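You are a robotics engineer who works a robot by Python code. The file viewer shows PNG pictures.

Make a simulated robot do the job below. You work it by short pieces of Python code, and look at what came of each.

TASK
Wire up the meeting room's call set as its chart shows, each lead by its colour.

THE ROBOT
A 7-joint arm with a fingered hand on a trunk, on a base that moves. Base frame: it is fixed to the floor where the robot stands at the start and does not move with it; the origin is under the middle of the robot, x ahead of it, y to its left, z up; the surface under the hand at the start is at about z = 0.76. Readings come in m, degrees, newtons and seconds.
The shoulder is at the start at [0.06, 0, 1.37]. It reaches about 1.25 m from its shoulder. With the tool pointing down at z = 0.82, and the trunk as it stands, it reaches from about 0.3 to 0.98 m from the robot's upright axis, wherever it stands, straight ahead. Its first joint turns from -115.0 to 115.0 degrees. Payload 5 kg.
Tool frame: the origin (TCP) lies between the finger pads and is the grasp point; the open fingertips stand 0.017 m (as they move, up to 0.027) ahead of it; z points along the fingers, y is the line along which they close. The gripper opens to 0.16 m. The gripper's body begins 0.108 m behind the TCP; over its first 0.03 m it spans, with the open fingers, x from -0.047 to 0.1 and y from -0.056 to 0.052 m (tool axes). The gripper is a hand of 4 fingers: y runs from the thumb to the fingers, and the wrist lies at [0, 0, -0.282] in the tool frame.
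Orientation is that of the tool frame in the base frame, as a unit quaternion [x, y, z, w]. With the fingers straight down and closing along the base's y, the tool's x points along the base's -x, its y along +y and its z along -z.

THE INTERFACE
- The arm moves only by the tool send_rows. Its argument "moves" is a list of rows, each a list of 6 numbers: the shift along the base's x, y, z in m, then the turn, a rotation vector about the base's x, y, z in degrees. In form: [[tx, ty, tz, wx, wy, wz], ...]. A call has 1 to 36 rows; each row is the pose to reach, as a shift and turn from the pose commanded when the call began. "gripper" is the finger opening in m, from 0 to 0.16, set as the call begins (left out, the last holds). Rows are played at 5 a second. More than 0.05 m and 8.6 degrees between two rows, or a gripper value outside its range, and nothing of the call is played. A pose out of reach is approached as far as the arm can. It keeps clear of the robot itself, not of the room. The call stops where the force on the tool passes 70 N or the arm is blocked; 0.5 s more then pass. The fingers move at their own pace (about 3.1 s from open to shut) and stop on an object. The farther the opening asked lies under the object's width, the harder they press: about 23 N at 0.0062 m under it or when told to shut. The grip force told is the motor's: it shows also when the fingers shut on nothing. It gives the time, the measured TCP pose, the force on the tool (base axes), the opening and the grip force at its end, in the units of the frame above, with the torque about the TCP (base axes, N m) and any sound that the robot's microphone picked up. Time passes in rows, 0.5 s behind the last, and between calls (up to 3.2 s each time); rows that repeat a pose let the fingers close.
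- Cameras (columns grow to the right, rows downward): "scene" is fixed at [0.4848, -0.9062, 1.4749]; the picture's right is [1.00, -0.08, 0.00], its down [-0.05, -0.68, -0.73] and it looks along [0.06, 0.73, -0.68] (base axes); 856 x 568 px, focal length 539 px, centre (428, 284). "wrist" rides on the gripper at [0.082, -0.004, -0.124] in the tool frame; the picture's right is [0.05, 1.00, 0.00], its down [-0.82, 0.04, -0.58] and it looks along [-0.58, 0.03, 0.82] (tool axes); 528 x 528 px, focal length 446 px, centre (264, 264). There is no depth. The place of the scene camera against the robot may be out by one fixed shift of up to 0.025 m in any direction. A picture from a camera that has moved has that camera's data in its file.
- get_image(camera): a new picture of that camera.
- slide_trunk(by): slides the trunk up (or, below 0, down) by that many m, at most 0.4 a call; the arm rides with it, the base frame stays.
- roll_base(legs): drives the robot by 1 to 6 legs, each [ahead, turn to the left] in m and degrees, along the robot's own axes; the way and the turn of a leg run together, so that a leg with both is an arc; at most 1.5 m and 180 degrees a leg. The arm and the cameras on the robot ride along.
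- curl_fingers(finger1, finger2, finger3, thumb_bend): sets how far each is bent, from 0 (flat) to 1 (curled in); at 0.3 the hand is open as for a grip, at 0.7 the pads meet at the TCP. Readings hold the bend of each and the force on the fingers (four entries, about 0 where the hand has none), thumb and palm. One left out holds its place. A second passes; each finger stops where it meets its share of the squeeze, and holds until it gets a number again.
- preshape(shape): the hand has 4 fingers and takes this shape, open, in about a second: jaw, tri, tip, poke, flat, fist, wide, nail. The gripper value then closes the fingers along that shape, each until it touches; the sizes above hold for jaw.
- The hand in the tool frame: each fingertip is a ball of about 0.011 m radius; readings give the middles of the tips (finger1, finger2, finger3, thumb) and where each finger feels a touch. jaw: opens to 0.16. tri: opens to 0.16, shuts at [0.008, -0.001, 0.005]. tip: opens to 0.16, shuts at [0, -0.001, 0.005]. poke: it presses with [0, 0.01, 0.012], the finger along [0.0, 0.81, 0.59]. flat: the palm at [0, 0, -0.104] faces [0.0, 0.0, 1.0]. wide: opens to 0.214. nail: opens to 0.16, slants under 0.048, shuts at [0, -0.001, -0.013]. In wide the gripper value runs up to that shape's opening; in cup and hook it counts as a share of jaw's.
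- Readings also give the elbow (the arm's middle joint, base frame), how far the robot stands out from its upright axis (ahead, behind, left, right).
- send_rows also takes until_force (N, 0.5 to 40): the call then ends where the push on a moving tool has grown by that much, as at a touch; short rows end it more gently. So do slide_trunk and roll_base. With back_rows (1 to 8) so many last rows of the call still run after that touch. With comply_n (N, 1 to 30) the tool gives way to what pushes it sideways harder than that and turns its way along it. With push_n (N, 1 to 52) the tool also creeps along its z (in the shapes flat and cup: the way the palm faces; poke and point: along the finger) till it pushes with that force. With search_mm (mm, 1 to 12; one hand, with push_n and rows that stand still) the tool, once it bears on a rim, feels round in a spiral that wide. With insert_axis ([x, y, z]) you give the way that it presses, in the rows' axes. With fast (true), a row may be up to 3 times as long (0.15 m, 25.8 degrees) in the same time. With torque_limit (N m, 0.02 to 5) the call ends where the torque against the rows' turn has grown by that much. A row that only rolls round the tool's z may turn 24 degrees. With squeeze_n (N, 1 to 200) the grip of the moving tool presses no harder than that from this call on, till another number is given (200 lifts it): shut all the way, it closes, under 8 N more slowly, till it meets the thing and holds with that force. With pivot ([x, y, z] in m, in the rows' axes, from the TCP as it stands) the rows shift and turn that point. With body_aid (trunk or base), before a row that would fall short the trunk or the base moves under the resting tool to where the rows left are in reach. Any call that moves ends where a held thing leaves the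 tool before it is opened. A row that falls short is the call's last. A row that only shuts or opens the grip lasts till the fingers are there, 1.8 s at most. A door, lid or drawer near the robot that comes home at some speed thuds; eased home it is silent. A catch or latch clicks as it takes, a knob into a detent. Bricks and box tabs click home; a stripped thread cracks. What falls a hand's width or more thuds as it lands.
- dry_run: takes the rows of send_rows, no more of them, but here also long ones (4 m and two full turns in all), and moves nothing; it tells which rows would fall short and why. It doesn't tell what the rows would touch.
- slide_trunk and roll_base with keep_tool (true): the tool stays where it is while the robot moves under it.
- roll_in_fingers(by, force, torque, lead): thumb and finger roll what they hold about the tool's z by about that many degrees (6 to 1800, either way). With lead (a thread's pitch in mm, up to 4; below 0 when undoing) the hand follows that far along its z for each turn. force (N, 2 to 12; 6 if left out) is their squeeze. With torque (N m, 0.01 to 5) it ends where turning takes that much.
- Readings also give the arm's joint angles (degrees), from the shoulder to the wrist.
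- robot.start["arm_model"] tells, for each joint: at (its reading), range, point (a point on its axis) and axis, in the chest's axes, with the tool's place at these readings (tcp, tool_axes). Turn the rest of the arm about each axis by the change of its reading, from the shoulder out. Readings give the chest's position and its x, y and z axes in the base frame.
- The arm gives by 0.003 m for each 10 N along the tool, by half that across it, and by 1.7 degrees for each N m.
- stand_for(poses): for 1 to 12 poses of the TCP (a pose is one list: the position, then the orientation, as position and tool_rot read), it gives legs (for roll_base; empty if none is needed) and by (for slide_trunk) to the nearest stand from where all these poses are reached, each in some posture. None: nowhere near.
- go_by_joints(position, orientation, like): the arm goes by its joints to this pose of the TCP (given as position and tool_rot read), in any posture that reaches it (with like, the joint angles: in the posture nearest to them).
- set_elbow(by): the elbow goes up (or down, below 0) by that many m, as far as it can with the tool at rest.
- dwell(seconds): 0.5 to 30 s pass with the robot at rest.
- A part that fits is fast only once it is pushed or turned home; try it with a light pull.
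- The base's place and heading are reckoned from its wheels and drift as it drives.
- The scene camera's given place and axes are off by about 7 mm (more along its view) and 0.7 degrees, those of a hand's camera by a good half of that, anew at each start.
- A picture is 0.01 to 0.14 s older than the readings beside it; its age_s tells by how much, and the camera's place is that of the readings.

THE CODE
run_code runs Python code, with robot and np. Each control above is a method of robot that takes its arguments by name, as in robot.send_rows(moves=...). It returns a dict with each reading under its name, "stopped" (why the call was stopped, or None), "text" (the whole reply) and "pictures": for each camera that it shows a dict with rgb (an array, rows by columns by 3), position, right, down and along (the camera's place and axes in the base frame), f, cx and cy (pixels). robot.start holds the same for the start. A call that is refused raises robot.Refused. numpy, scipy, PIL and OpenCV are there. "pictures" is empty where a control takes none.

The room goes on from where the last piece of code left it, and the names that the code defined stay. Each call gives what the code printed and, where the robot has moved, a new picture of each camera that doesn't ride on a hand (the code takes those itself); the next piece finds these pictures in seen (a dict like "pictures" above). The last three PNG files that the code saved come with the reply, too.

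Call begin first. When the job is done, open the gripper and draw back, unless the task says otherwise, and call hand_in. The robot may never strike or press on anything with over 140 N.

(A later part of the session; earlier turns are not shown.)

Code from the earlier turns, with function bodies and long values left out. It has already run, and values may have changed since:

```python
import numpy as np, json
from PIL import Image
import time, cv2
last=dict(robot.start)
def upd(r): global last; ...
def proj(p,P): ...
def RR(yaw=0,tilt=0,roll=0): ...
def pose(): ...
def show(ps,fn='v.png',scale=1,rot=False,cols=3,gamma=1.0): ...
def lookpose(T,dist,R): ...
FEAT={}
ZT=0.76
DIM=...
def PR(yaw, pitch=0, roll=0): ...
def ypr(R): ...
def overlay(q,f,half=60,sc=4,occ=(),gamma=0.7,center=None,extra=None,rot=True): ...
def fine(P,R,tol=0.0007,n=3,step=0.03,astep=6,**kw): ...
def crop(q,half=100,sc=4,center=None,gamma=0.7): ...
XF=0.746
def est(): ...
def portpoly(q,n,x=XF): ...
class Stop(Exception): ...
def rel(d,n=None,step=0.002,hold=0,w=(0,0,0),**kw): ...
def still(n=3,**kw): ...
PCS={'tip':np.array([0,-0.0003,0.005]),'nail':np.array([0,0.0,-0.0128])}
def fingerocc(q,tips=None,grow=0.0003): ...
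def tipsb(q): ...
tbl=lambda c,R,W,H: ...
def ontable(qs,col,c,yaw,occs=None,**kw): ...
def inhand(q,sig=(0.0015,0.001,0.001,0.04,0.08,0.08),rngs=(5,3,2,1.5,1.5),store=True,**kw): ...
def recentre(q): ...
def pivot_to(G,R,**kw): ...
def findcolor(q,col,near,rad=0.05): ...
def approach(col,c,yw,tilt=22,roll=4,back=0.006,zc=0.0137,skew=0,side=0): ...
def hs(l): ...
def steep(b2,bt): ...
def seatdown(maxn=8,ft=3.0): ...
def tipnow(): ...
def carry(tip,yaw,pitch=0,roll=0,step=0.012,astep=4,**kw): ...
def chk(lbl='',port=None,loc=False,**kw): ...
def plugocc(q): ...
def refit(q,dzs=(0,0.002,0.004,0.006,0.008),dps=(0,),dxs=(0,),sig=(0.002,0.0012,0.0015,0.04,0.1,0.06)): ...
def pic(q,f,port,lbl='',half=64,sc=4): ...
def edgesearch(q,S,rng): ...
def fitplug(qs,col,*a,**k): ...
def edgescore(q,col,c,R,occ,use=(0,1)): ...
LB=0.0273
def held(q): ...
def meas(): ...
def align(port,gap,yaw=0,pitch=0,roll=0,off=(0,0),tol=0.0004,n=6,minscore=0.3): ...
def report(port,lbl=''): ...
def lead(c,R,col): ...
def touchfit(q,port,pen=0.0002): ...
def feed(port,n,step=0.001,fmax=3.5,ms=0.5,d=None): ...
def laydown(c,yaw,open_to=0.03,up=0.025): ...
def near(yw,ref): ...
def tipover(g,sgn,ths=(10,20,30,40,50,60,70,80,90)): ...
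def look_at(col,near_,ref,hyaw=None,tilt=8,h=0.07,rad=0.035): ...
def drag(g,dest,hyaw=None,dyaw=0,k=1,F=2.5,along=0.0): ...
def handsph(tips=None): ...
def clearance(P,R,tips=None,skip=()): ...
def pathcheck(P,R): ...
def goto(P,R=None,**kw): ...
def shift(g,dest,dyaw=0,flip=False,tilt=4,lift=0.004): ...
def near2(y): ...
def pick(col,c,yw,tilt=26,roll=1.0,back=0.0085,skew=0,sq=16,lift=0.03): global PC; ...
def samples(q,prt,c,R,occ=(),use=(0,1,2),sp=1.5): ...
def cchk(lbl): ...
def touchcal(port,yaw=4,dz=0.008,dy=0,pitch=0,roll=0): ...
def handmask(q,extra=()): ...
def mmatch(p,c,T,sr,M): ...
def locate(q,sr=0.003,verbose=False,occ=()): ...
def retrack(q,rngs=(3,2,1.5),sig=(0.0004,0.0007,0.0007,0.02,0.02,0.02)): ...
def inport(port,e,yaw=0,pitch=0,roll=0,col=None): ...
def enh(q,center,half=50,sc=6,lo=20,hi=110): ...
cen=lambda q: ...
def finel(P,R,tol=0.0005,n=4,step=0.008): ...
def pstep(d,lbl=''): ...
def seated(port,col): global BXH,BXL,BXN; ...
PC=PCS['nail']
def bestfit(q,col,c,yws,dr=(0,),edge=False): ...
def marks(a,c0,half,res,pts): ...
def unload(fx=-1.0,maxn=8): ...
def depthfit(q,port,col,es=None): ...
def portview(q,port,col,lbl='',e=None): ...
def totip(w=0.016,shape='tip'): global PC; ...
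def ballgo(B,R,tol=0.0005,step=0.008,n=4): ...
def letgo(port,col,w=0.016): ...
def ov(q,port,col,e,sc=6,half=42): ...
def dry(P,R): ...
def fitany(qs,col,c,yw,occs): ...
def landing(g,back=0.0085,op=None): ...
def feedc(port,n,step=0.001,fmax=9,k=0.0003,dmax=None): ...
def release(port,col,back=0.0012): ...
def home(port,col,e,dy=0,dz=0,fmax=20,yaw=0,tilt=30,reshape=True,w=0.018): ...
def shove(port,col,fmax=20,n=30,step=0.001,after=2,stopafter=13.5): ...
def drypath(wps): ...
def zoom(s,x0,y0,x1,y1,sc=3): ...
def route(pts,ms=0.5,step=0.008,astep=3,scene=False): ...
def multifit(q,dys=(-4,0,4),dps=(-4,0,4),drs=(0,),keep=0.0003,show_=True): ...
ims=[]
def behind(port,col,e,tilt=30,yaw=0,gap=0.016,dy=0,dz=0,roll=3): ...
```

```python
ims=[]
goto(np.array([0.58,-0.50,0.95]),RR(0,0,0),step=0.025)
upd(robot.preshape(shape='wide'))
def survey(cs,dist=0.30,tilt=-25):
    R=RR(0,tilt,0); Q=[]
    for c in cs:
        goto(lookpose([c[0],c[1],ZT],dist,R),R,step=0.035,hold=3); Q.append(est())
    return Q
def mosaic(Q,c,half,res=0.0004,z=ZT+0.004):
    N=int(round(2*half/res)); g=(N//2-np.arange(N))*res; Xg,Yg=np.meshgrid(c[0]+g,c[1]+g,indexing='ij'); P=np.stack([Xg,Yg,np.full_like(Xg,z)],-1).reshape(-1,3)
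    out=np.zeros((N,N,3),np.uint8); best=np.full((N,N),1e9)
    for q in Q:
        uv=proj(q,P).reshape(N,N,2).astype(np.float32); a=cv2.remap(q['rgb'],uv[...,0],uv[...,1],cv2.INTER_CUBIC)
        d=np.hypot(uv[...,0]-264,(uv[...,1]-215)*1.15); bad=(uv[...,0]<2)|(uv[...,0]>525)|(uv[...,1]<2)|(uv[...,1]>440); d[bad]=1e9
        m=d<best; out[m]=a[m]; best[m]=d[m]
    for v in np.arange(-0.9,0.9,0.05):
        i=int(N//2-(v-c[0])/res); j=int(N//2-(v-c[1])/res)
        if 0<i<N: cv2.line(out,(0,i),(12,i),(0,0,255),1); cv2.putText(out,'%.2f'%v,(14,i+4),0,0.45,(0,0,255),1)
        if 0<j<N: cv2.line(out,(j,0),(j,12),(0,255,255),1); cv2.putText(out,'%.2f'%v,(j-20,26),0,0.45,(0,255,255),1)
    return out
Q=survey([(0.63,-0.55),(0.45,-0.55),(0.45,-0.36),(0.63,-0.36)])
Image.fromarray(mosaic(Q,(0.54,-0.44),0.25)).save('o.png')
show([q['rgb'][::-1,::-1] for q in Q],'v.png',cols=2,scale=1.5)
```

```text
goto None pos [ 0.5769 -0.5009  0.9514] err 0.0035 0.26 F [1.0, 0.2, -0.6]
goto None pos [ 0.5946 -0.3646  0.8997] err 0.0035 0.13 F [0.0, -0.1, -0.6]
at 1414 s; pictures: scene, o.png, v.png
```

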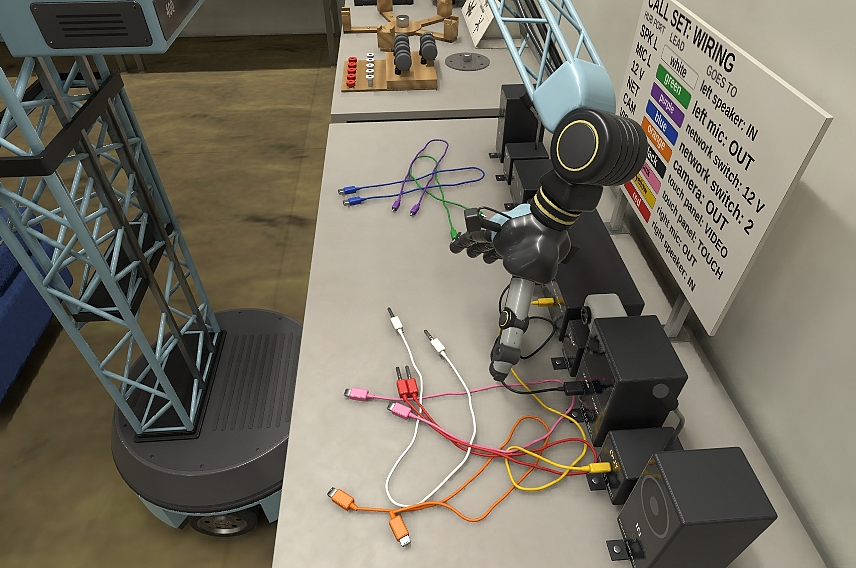

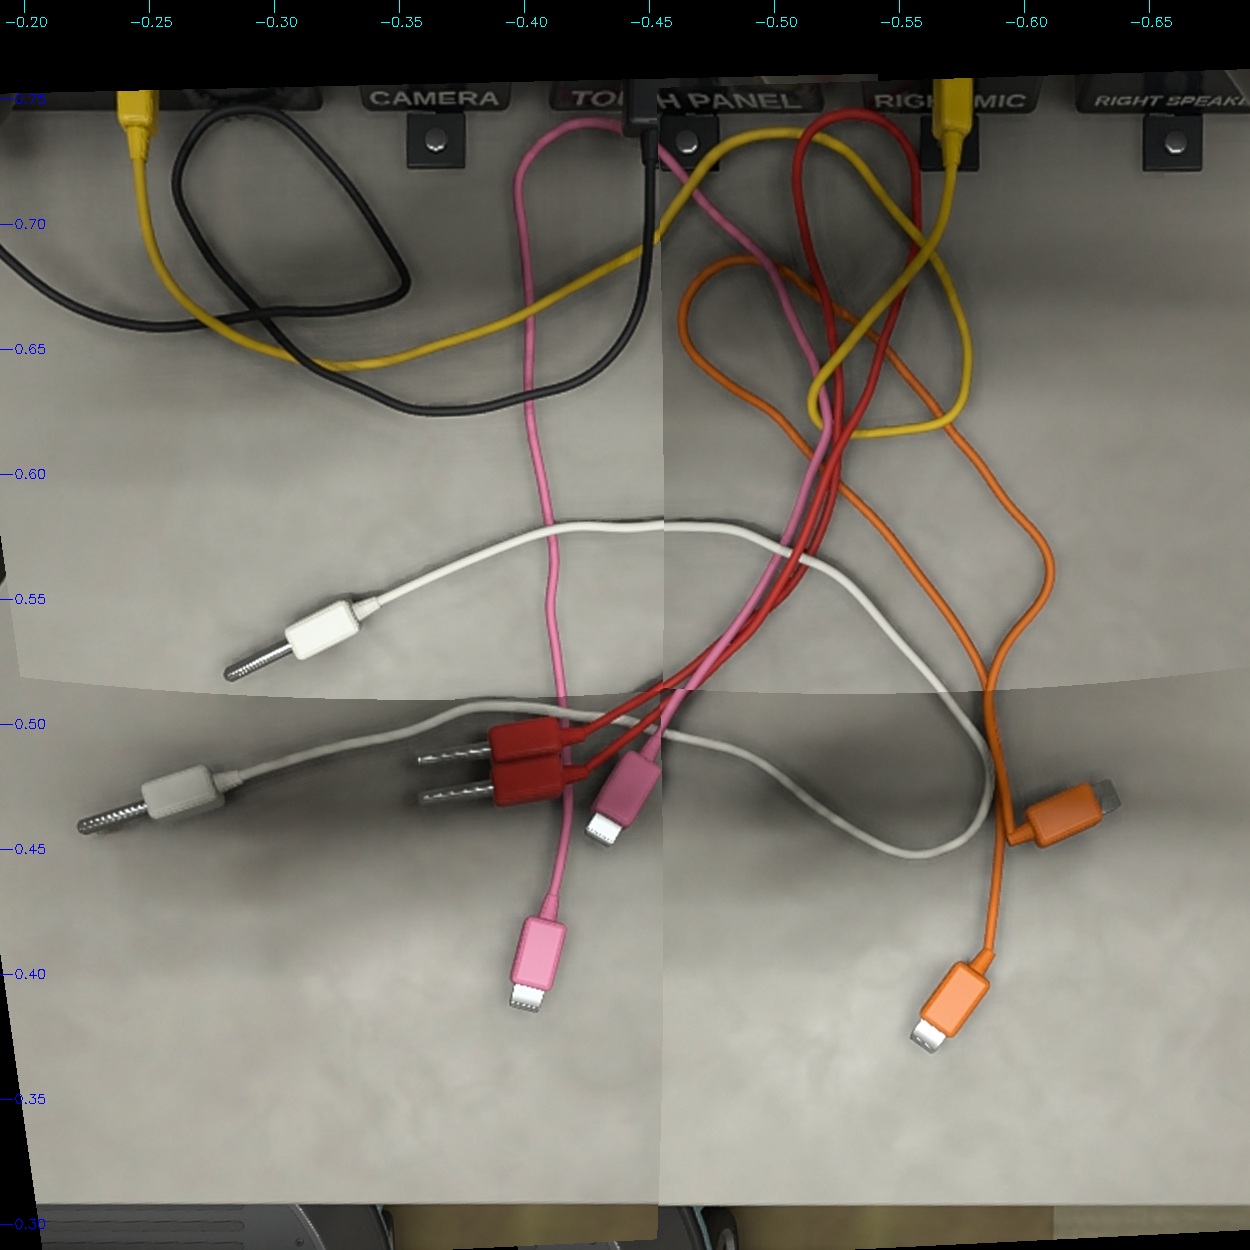

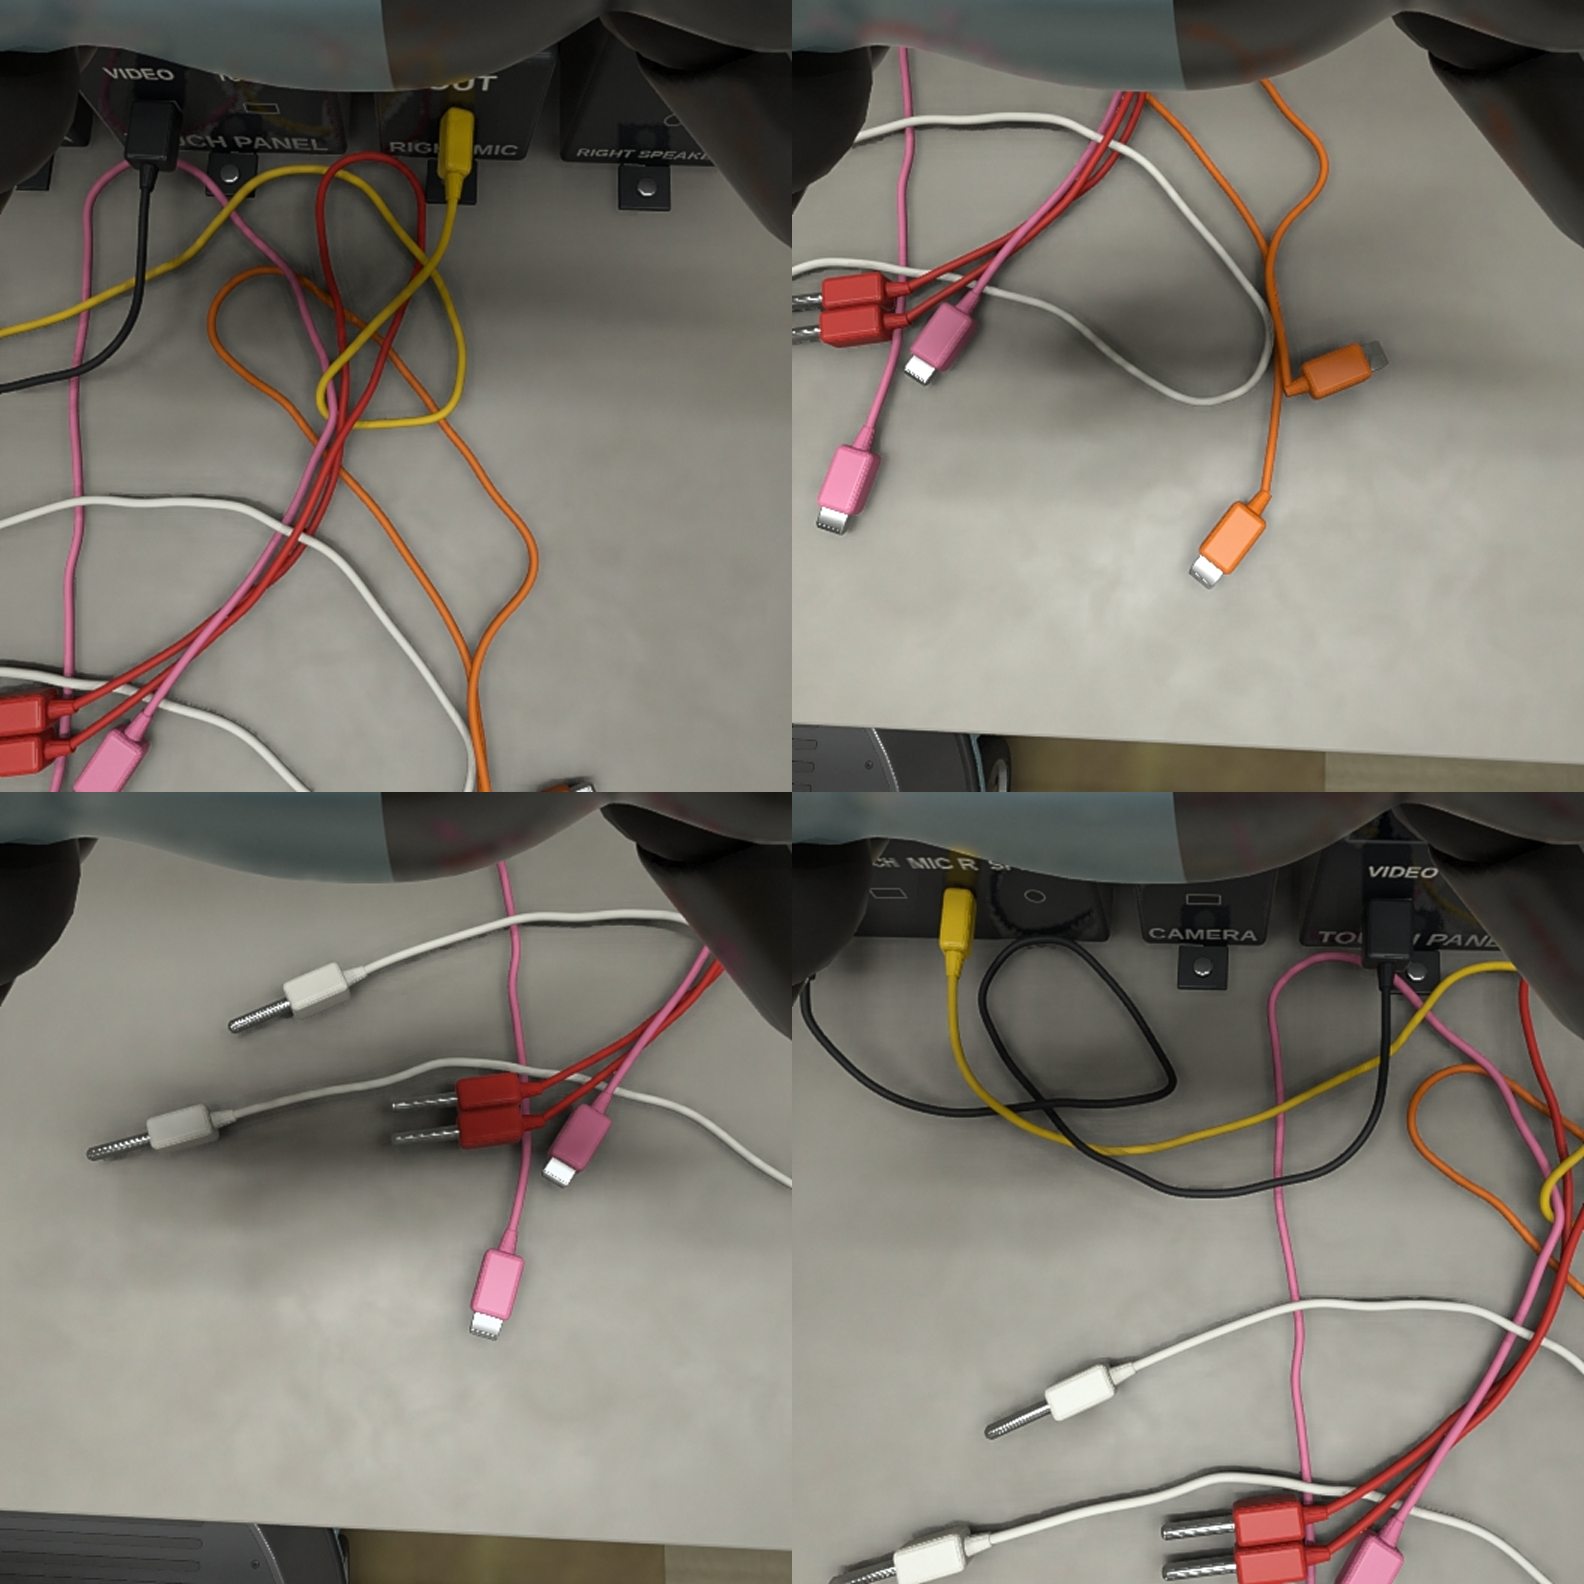

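```python
def zoomat(q,P,half=40,sc=7,gamma=0.7): return crop(q,half,sc,center=proj(q,np.array(P)),gamma=gamma)
show([zoomat(Q[0],[0.565,-0.508,0.766]),zoomat(Q[1],[0.565,-0.508,0.766]),zoomat(Q[0],[0.62,-0.525,0.768]),zoomat(Q[1],[0.51,-0.46,0.766]),zoomat(Q[2],[0.49,-0.43,0.766]),zoomat(Q[0],[0.69,-0.54,0.766],56,5)],'v.png',cols=3)
```

```text
at 1414 s; pictures: v.png
```

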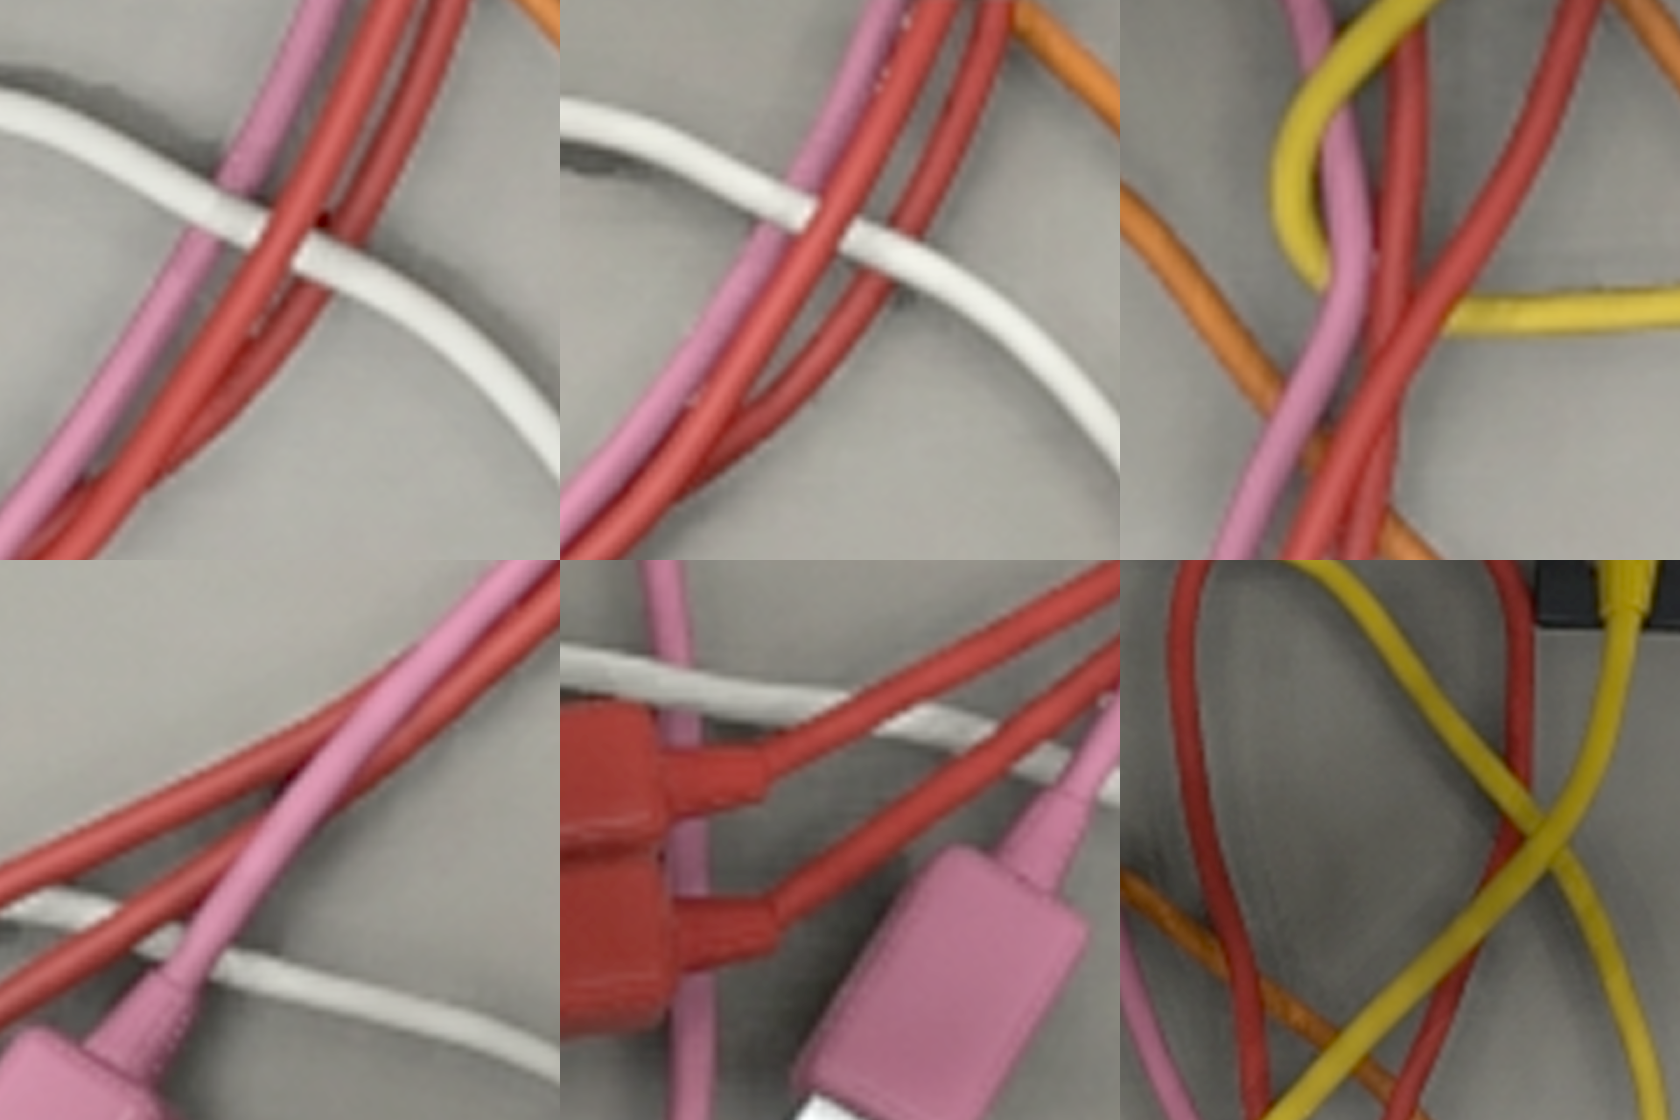

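```python
G={}
def fit2(name,col,c,yw,qs):
    g=fitany(qs,col,c,yw,[[] for q in qs]); G[name]=g; return g
fit2('pB','pnk',(0.473,-0.441),150,[Q[1],Q[2]]); fit2('pA','pnk',(0.408,-0.405),167,[Q[1],Q[2]])
fit2('rR','red',(0.4765,-0.401),97,[Q[2]]); fit2('rL','red',(0.4925,-0.400),97,[Q[2]])
fit2('w1','wht',(0.537,-0.319),117,[Q[2],Q[3]]); fit2('w2','wht',(0.472,-0.263),108,[Q[2]])
fit2('o1','org',(0.39,-0.572),147,[Q[1]]); fit2('o2','org',(0.463,-0.616),-70,[Q[1]])
show([overlay(Q[2],G[k],44,5) for k in('pB','pA','rR','rL','w1','w2')]+[overlay(Q[1],G[k],44,5) for k in('o1','o2')],'v.png',cols=4)
goto(np.array([0.50,-0.42,0.92]),RR(0,0,0),step=0.025)
upd(robot.preshape(shape='poke')); still(4); print(last['fingertips'],last['bend'])
show([est()['rgb'][::-1,::-1]],'o.png')
```

```text
pnk flat [ 0.4736 -0.4396  0.7655] [149.6  -0.    0. ] scores [0.95, 0.53]
pnk flat [ 0.4086 -0.4045  0.7654] [165.8  -0.    0.1] scores [0.95, 0.51]
red flat [ 0.4768 -0.3999  0.7667] [100.9  -0.   -0.2] scores [0.83]
red flat [ 0.4919 -0.3987  0.7671] [99.8  0.   0. ] scores [0.63]
wht flat [ 0.5393 -0.3196  0.7666] [116.2  -0.1   0.1] scores [0.77]
wht flat [ 0.4717 -0.2641  0.7671] [108.1   0.   -0. ] scores [0.8]
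org flat [ 0.3908 -0.5714  0.7653] [144.   0.   0.] scores [0.95, 0.52]
org flat [ 0.464  -0.6144  0.7651] [-65.7  -0.    0.1] scores [0.92, 0.56]
[[0.0303, 0.0137, -0.0387], [-0.0001, 0.0137, -0.0389], [-0.0299, 0.0143, -0.0393], [-0.0002, 0.0009, 0.0045]] [0.81, 0.81, 0.8, 0.35]
at 1418 s; pictures: scene, v.png, o.png
```

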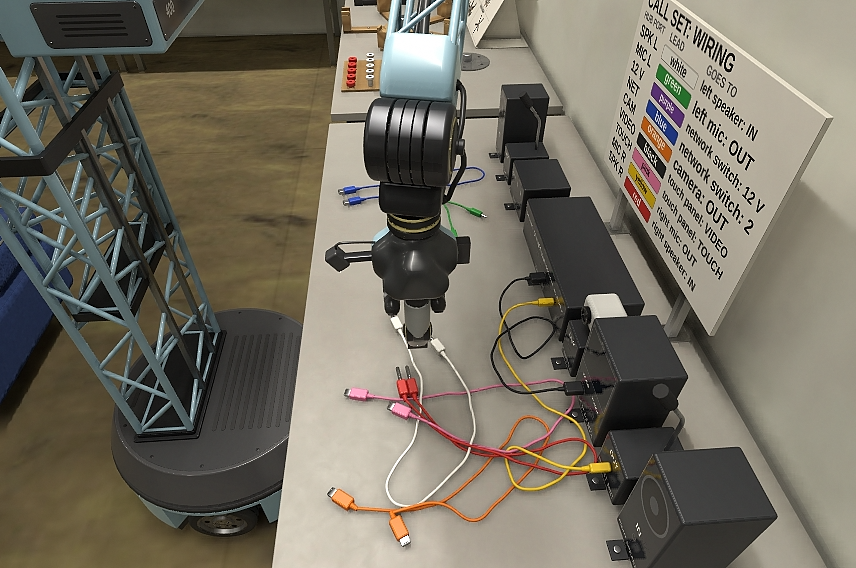

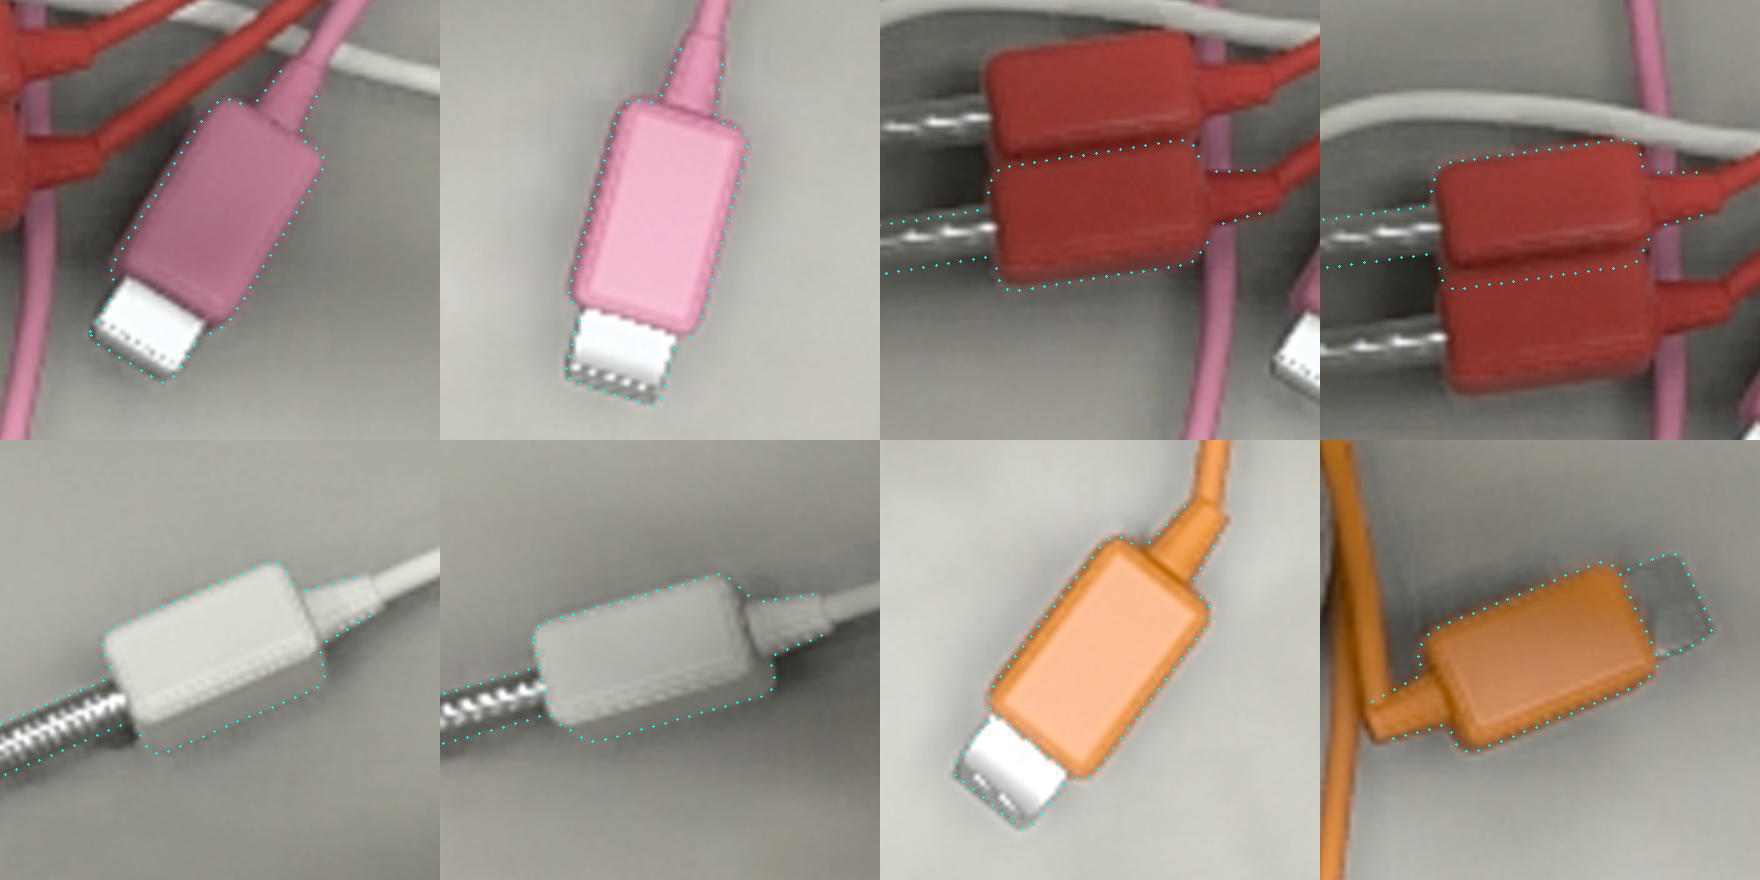

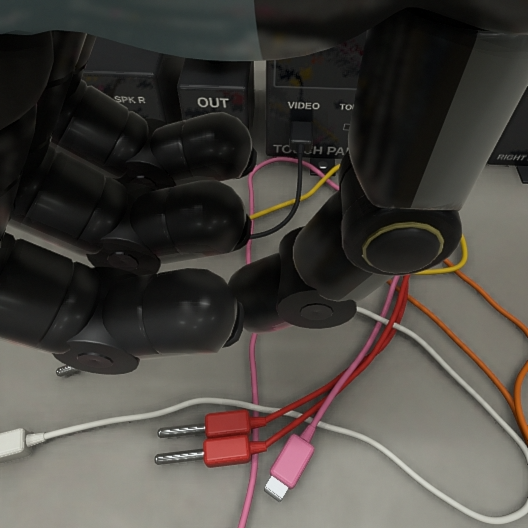

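```python
ims=[]
PK=np.array([0,0.0009,0.0045])
def poke(path,z,yaw,roll=-12,up=0.035,step=0.003,fmax=6):
    R=RR(yaw,0,roll); P0=np.r_[path[0],ZT+z]
    goto(P0+[0,0,up+0.02]-R@PK,R,step=0.025); fine(P0+[0,0,up]-R@PK,R,tol=0.001,n=2)
    r=goto(P0-R@PK,R,step=0.005,hold=2,until_force=3); q=est(); print('down',r['stopped'],(tipsb(q)[3]-[0,0,ZT]).round(4),r['contact_force'])
    if r['stopped']: rel([0,0,up],step=0.008); raise Stop('touched on the way down')
    e=P0-tipsb(q)[3]
    if np.linalg.norm(e)>0.001: rel(e,hold=2)
    for a,b in zip(path[:-1],path[1:]):
        r=rel(np.r_[np.array(b)-a,0],step=step,hold=1,until_force=fmax); print('pushed',r['stopped'],(tipsb(est())[3]-[0,0,ZT]).round(4),r['contact_force'])
        if r['stopped']: break
    d=np.array(path[-2])-path[-1]; d=d/np.linalg.norm(d)*0.003
    rel(np.r_[d,0.002],n=2); rel([0,0,up+0.02],step=0.01)
def topview(c,half=0.12,dist=0.26,res=0.0003,reshape=True,tilt=-20):
    p,_=pose()
    if p[2]<0.87: goto(np.array([min(p[0],0.66),p[1],0.89]),step=0.02)
    R=RR(0,tilt,0); P=lookpose([c[0],c[1],ZT],dist,R)
    goto(P+[0,0,0.02],R,step=0.03)
    if reshape: upd(robot.preshape(shape='wide'))
    goto(P,R,step=0.03,hold=3); q=est(); return q,mosaic([q],c,half,res)
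poke([(0.451,-0.404),(0.486,-0.394)],0.0185,-90)
q,a=topview((0.51,-0.43)); show([a],'o.png')
```

```text
down None [ 0.4517 -0.4046  0.0179] [1.2, 0.4, -0.1]
pushed None [ 0.4858 -0.3922  0.0203] [-0.5, 0.6, 0.3]
at 1438 s; pictures: scene, o.png
```

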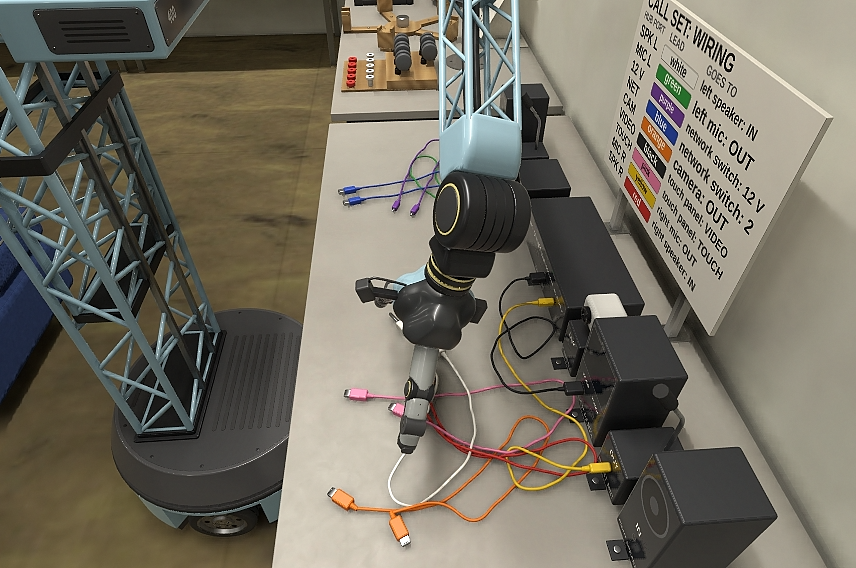

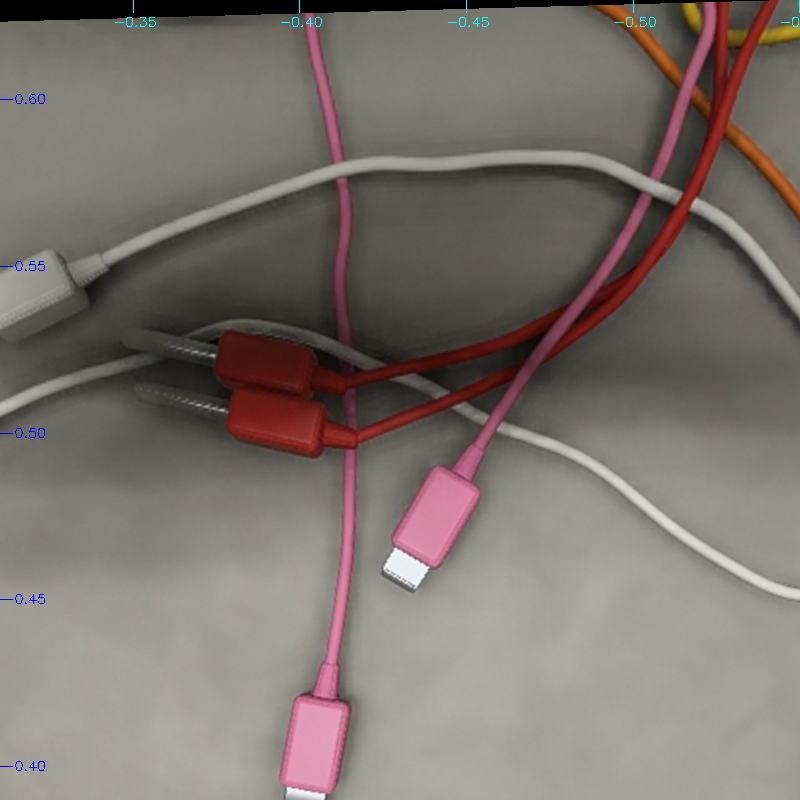

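```python
ims=[]
g=fitany([q],'pnk',(0.474,-0.44),150,[[]])
totip(0.025)
goto(np.array([0.48,-0.44,0.86]),RR(-30,4,0),step=0.02)
shift(g,(0.464,-0.464),dyaw=18,flip=True)
q,a=topview((0.51,-0.43)); show([a],'o.png')
G['pB']=fitany([q],'pnk',(0.464,-0.464),168,[[]])
```

```text
pnk flat [ 0.4748 -0.4404  0.7657] [149.3  -0.    0.2] scores [0.95, 0.49]
pnk flat [ 0.4741 -0.4399  0.7665] [149.3   0.   -0. ] scores [0.91, 0.46]
heights [32.  13.8 35.3 14.6]
grip [0.1, 10.4, 0.0, 0.0, 11.4, 0.1]
moved None [0.0, 10.5, 0.0, 0.0, 10.1, 0.1]
pnk flat [ 0.4651 -0.4623  0.7657] [167.   -0.   -0.1] scores [0.96, 0.47]
at 1468 s; pictures: scene, o.png
```

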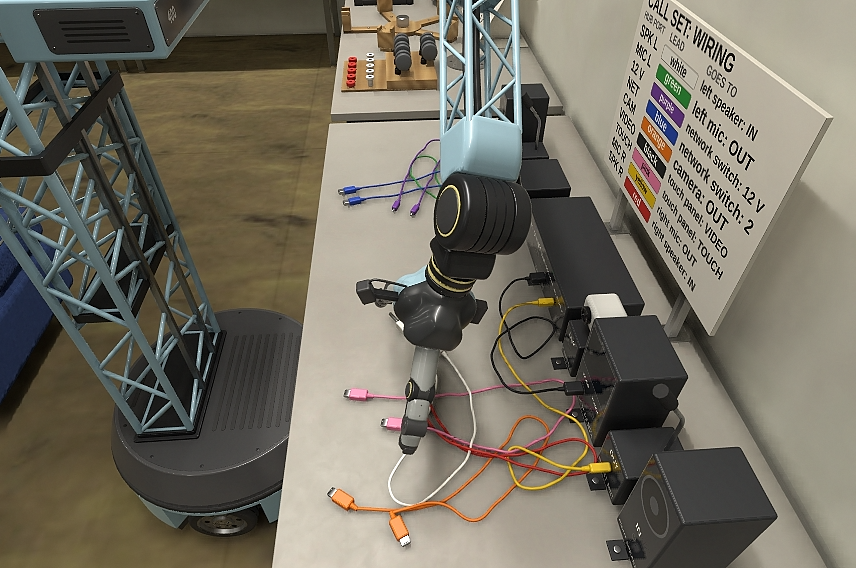

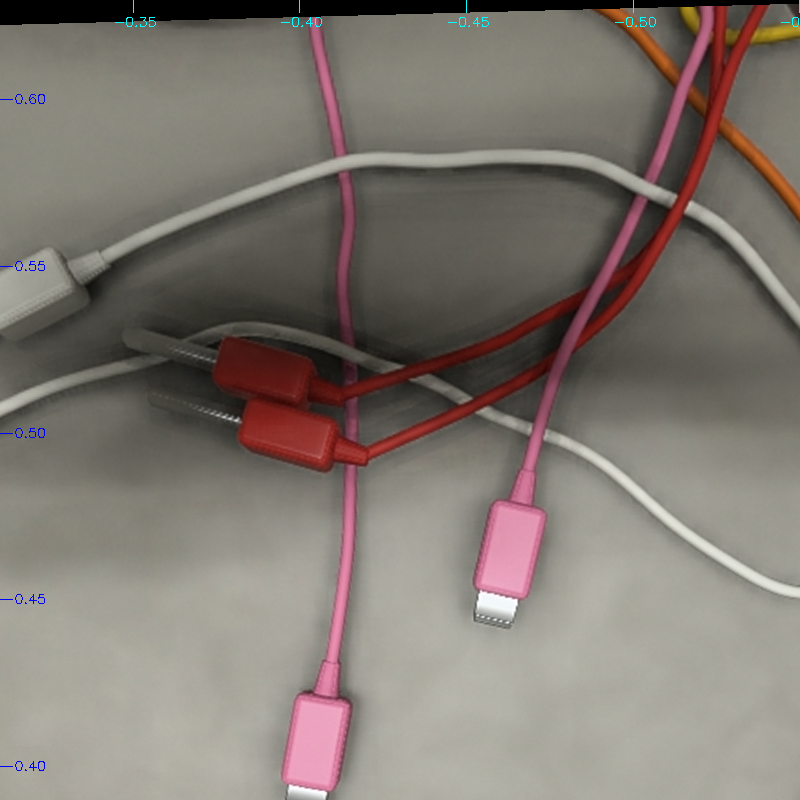

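```python
ims=[]
def shift(g,dest,dyaw=0,flip=False,tilt=4,lift=0.004,back=0.0,z=0.0145,via=(),sq=12,rel_w=None):
    """move a lying plug in a light tip pinch (shape tip, opened W+0.010)"""
    col=g['col']; yw=ypr(g['R'])[0]; hy=near2(yw+(180 if flip else 0)); R=RR(hy,tilt,0); off=PR(yw)@[-back,0,0]; G=g['c']+off; G[2]=ZT+z; pc=PCS['tip']
    q=fine(G+[0,0,0.02]-R@pc,R,step=0.02,n=1)
    g2=fitany([q],col,g['c'],yw,[fingerocc(q)])
    if g2['score']>0.7 and np.linalg.norm(g2['c'][:2]-g['c'][:2])<0.004: G[:2]=(g2['c']+off)[:2]
    fine(G+[0,0,0.008]-R@pc,R,step=0.01,tol=0.001,n=2)
    rel([0,0,-0.0085 if z>0.0146 else -0.013],step=0.0015,until_force=3); q=est(); print('heights',((tipsb(q)[:,2]-ZT)*1000).round(1),last['stopped'] and 'touch'); ims.append(crop(q,80,3))
    w0=last['gripper_width']; still(8,gripper=0,squeeze_n=sq); upd(robot.curl_fingers(finger1=0,finger3=0)); print('grip',last['finger forces'])
    if last['finger forces'][1]<4: still(4,gripper=w0,squeeze_n=200); rel([0,0,0.03],step=0.008); raise Stop('no grip')
    rel([0,0,lift],step=0.003)
    for d,dy,*h in list(via)+[(dest,dyaw)]:
        G2=np.r_[d[:2],ZT+z+(h[0] if h else lift)]+PR(yw+dy)@[-back,0,0]; R2=RR(hy+dy,tilt,0)
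        goto(G2-R2@pc,R2,step=0.006,astep=2.5); print('moved',last['contact_force'],last['finger forces'])
    ims.append(crop(est(),80,3))
    if lift>0.006: rel([0,0,-lift+0.005],step=0.003); rel([0,0,-0.005],step=0.0015,until_force=2.5)
    else: rel([0,0,-lift+0.001],step=0.002)
    still(4,gripper=rel_w or w0,squeeze_n=200); rel([0,0,0.03],step=0.008)
totip(0.023)
goto(np.array([0.54,-0.33,0.87]),RR(60,4,0),step=0.02)
try: shift(G['w1'],(0.597,-0.318),dyaw=-32,z=0.0155,back=-0.001,lift=0.006)
finally:
    q,a=topview((0.53,-0.41),half=0.14,dist=0.3); show([a],'o.png'); show(ims)
```

```text
goto None pos [ 0.5401 -0.3232  0.799 ] err 0.0046 0.52 F [-0.2, -0.3, -0.4]
wht flat [ 0.5403 -0.3198  0.768 ] [117.2   0.1   0. ] scores [0.81]
heights [33.  14.3 37.3 17.2] None
grip [0.1, 10.4, 0.0, 0.0, 10.4, 0.0]
moved [-0.2, 0.1, 0.2] [0.0, 10.4, 0.0, 0.0, 10.4, 0.0]
goto None pos [ 0.5989 -0.3188  0.8922] err 0.0034 0 F [-0.6, 0.0, 0.7]
at 1502 s; pictures: scene, o.png, v.png
```

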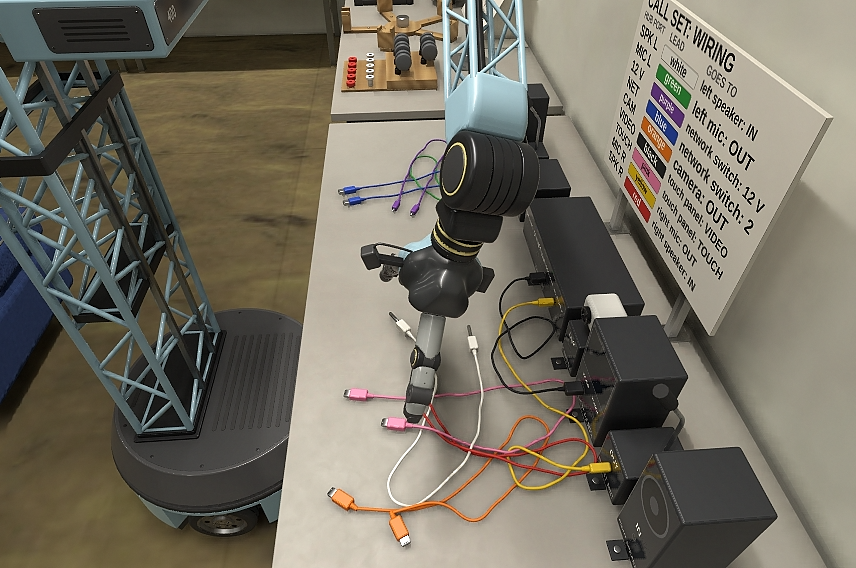

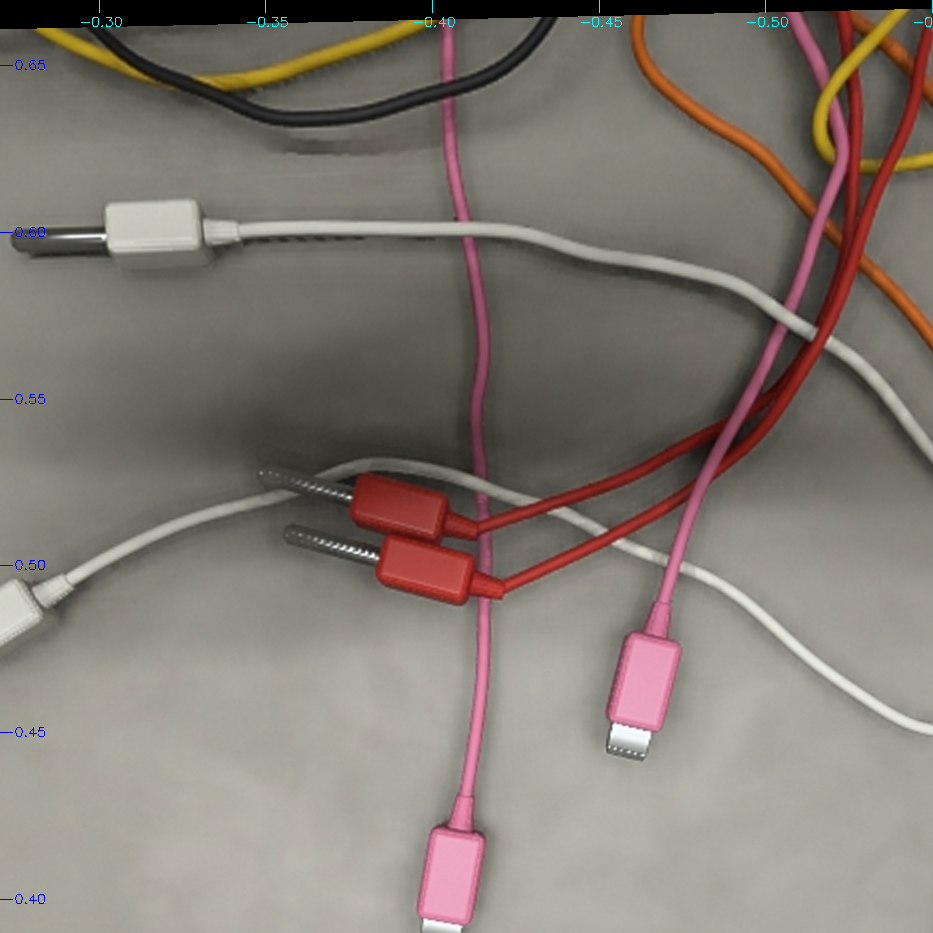

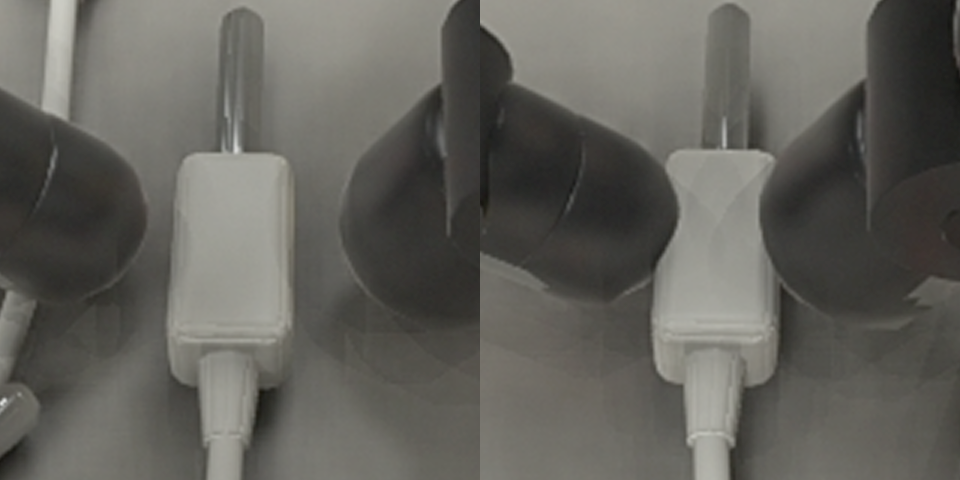

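```python
ims=[]
g=fitany([q],'pnk',(0.465,-0.462),167,[[]])
totip(0.026)
goto(np.array([0.47,-0.46,0.86]),RR(-13,4,0),step=0.02)
try: shift(g,(0.569,-0.393),dyaw=-68,flip=True,lift=0.018,back=0.002,via=[((0.482,-0.44),-18),((0.51,-0.418),-36),((0.54,-0.402),-53)],rel_w=0.024)
finally:
    q,a=topview((0.53,-0.43),half=0.14,dist=0.3); show([a],'o.png'); show(ims)
```

```text
pnk flat [ 0.4654 -0.4627  0.7653] [166.2  -0.    0.1] scores [0.97, 0.51]
pnk flat [ 0.4653 -0.4626  0.7673] [166.3  -0.1  -0. ] scores [0.86, 0.42]
heights [31.8 13.1 34.8 14.3] touch
grip [0.0, 10.0, 0.0, 0.0, 9.9, 0.0]
moved [0.0, -0.4, -0.8] [0.1, 9.7, 0.0, 0.0, 9.4, 0.0]
moved [0.2, -0.7, -0.2] [0.0, 9.7, 0.1, 0.0, 9.4, 0.1]
moved [0.4, 0.0, -1.0] [0.1, 9.7, 0.0, 0.0, 9.4, 0.1]
moved [-0.1, 0.1, -0.4] [0.1, 9.7, 0.0, 0.0, 9.3, 0.0]
goto None pos [ 0.4868 -0.4312  0.8944] err 0.0031 0.38 F [-0.1, 0.2, 0.2]
at 1541 s; pictures: scene, o.png, v.png
```

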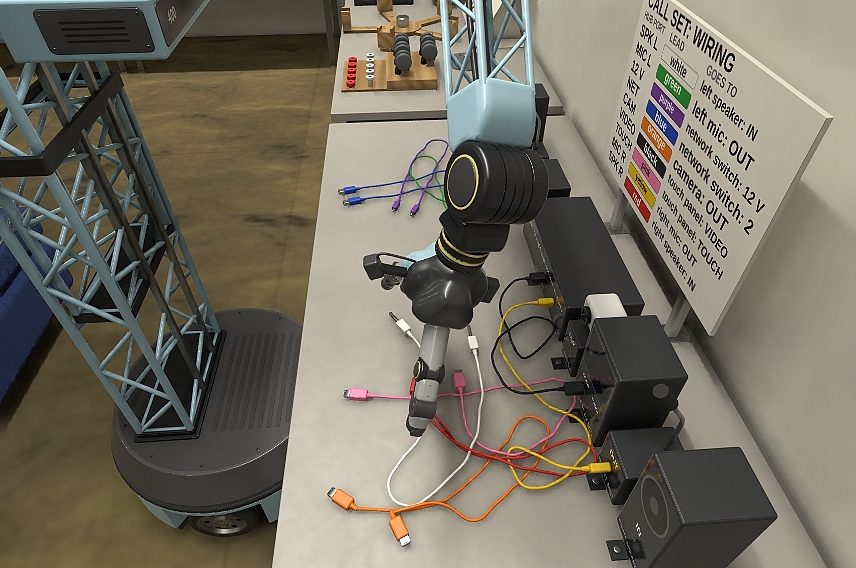

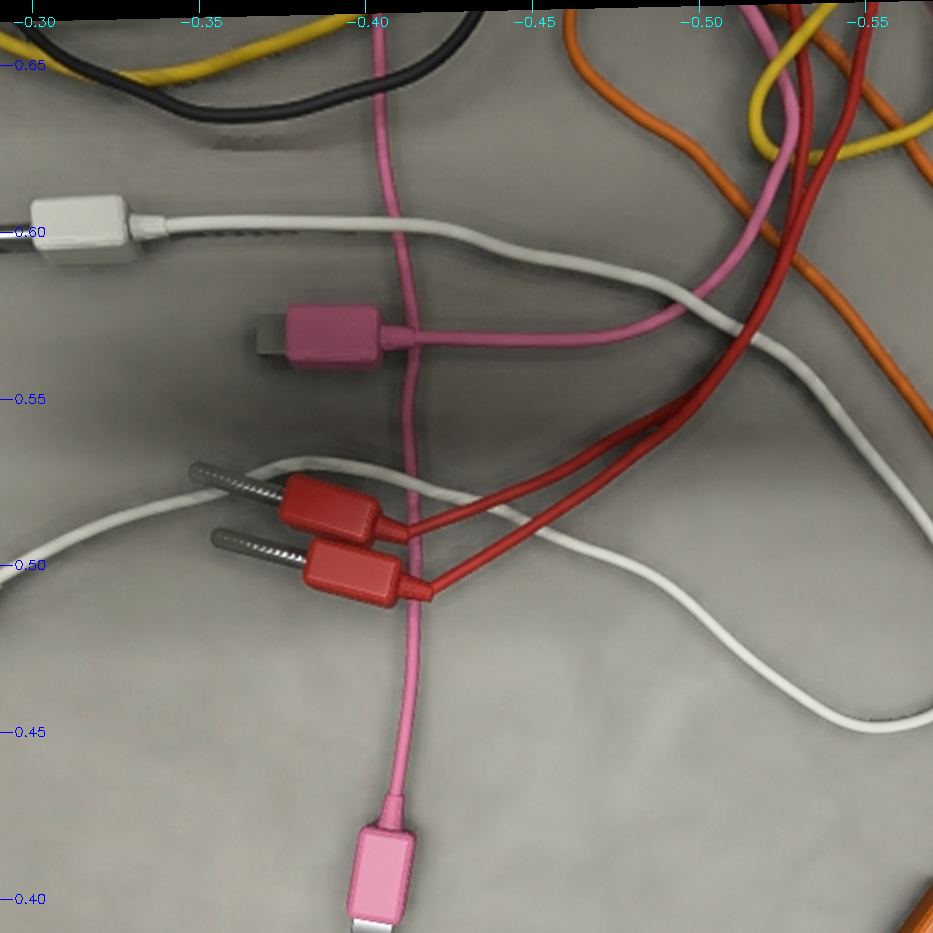

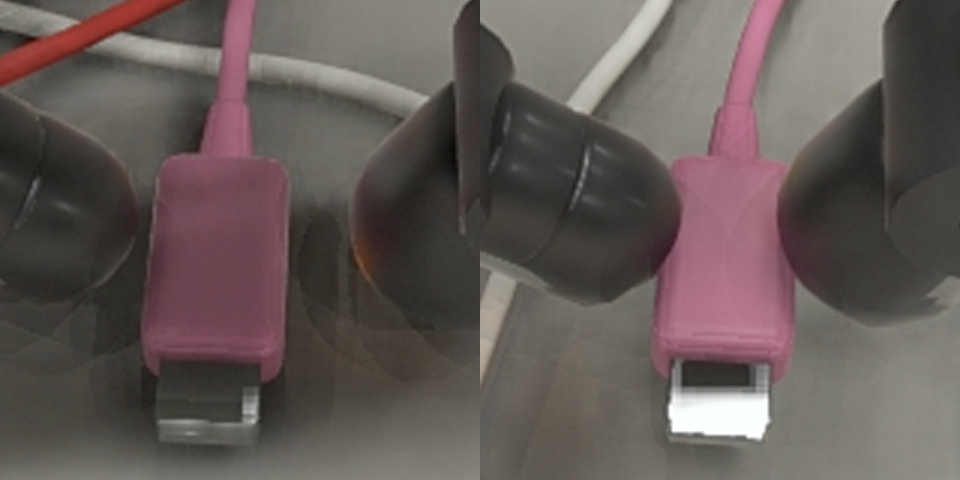

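```python
ims=[]
upd(robot.preshape(shape='poke')); still(3)
poke([(0.467,-0.409),(0.491,-0.418)],0.0172,-90)
q,a=topview((0.52,-0.41),half=0.12,dist=0.27); show([a],'o.png')
```

```text
down None [ 0.4667 -0.4095  0.0182] [0.7, 0.6, -0.2]
pushed None [ 0.4902 -0.4173  0.0168] [-2.3, 0.7, 3.4]
goto None pos [ 0.4807 -0.415   0.885 ] err 0.0032 0.26 F [-0.1, 0.2, 0.0]
at 1563 s; pictures: scene, o.png
```

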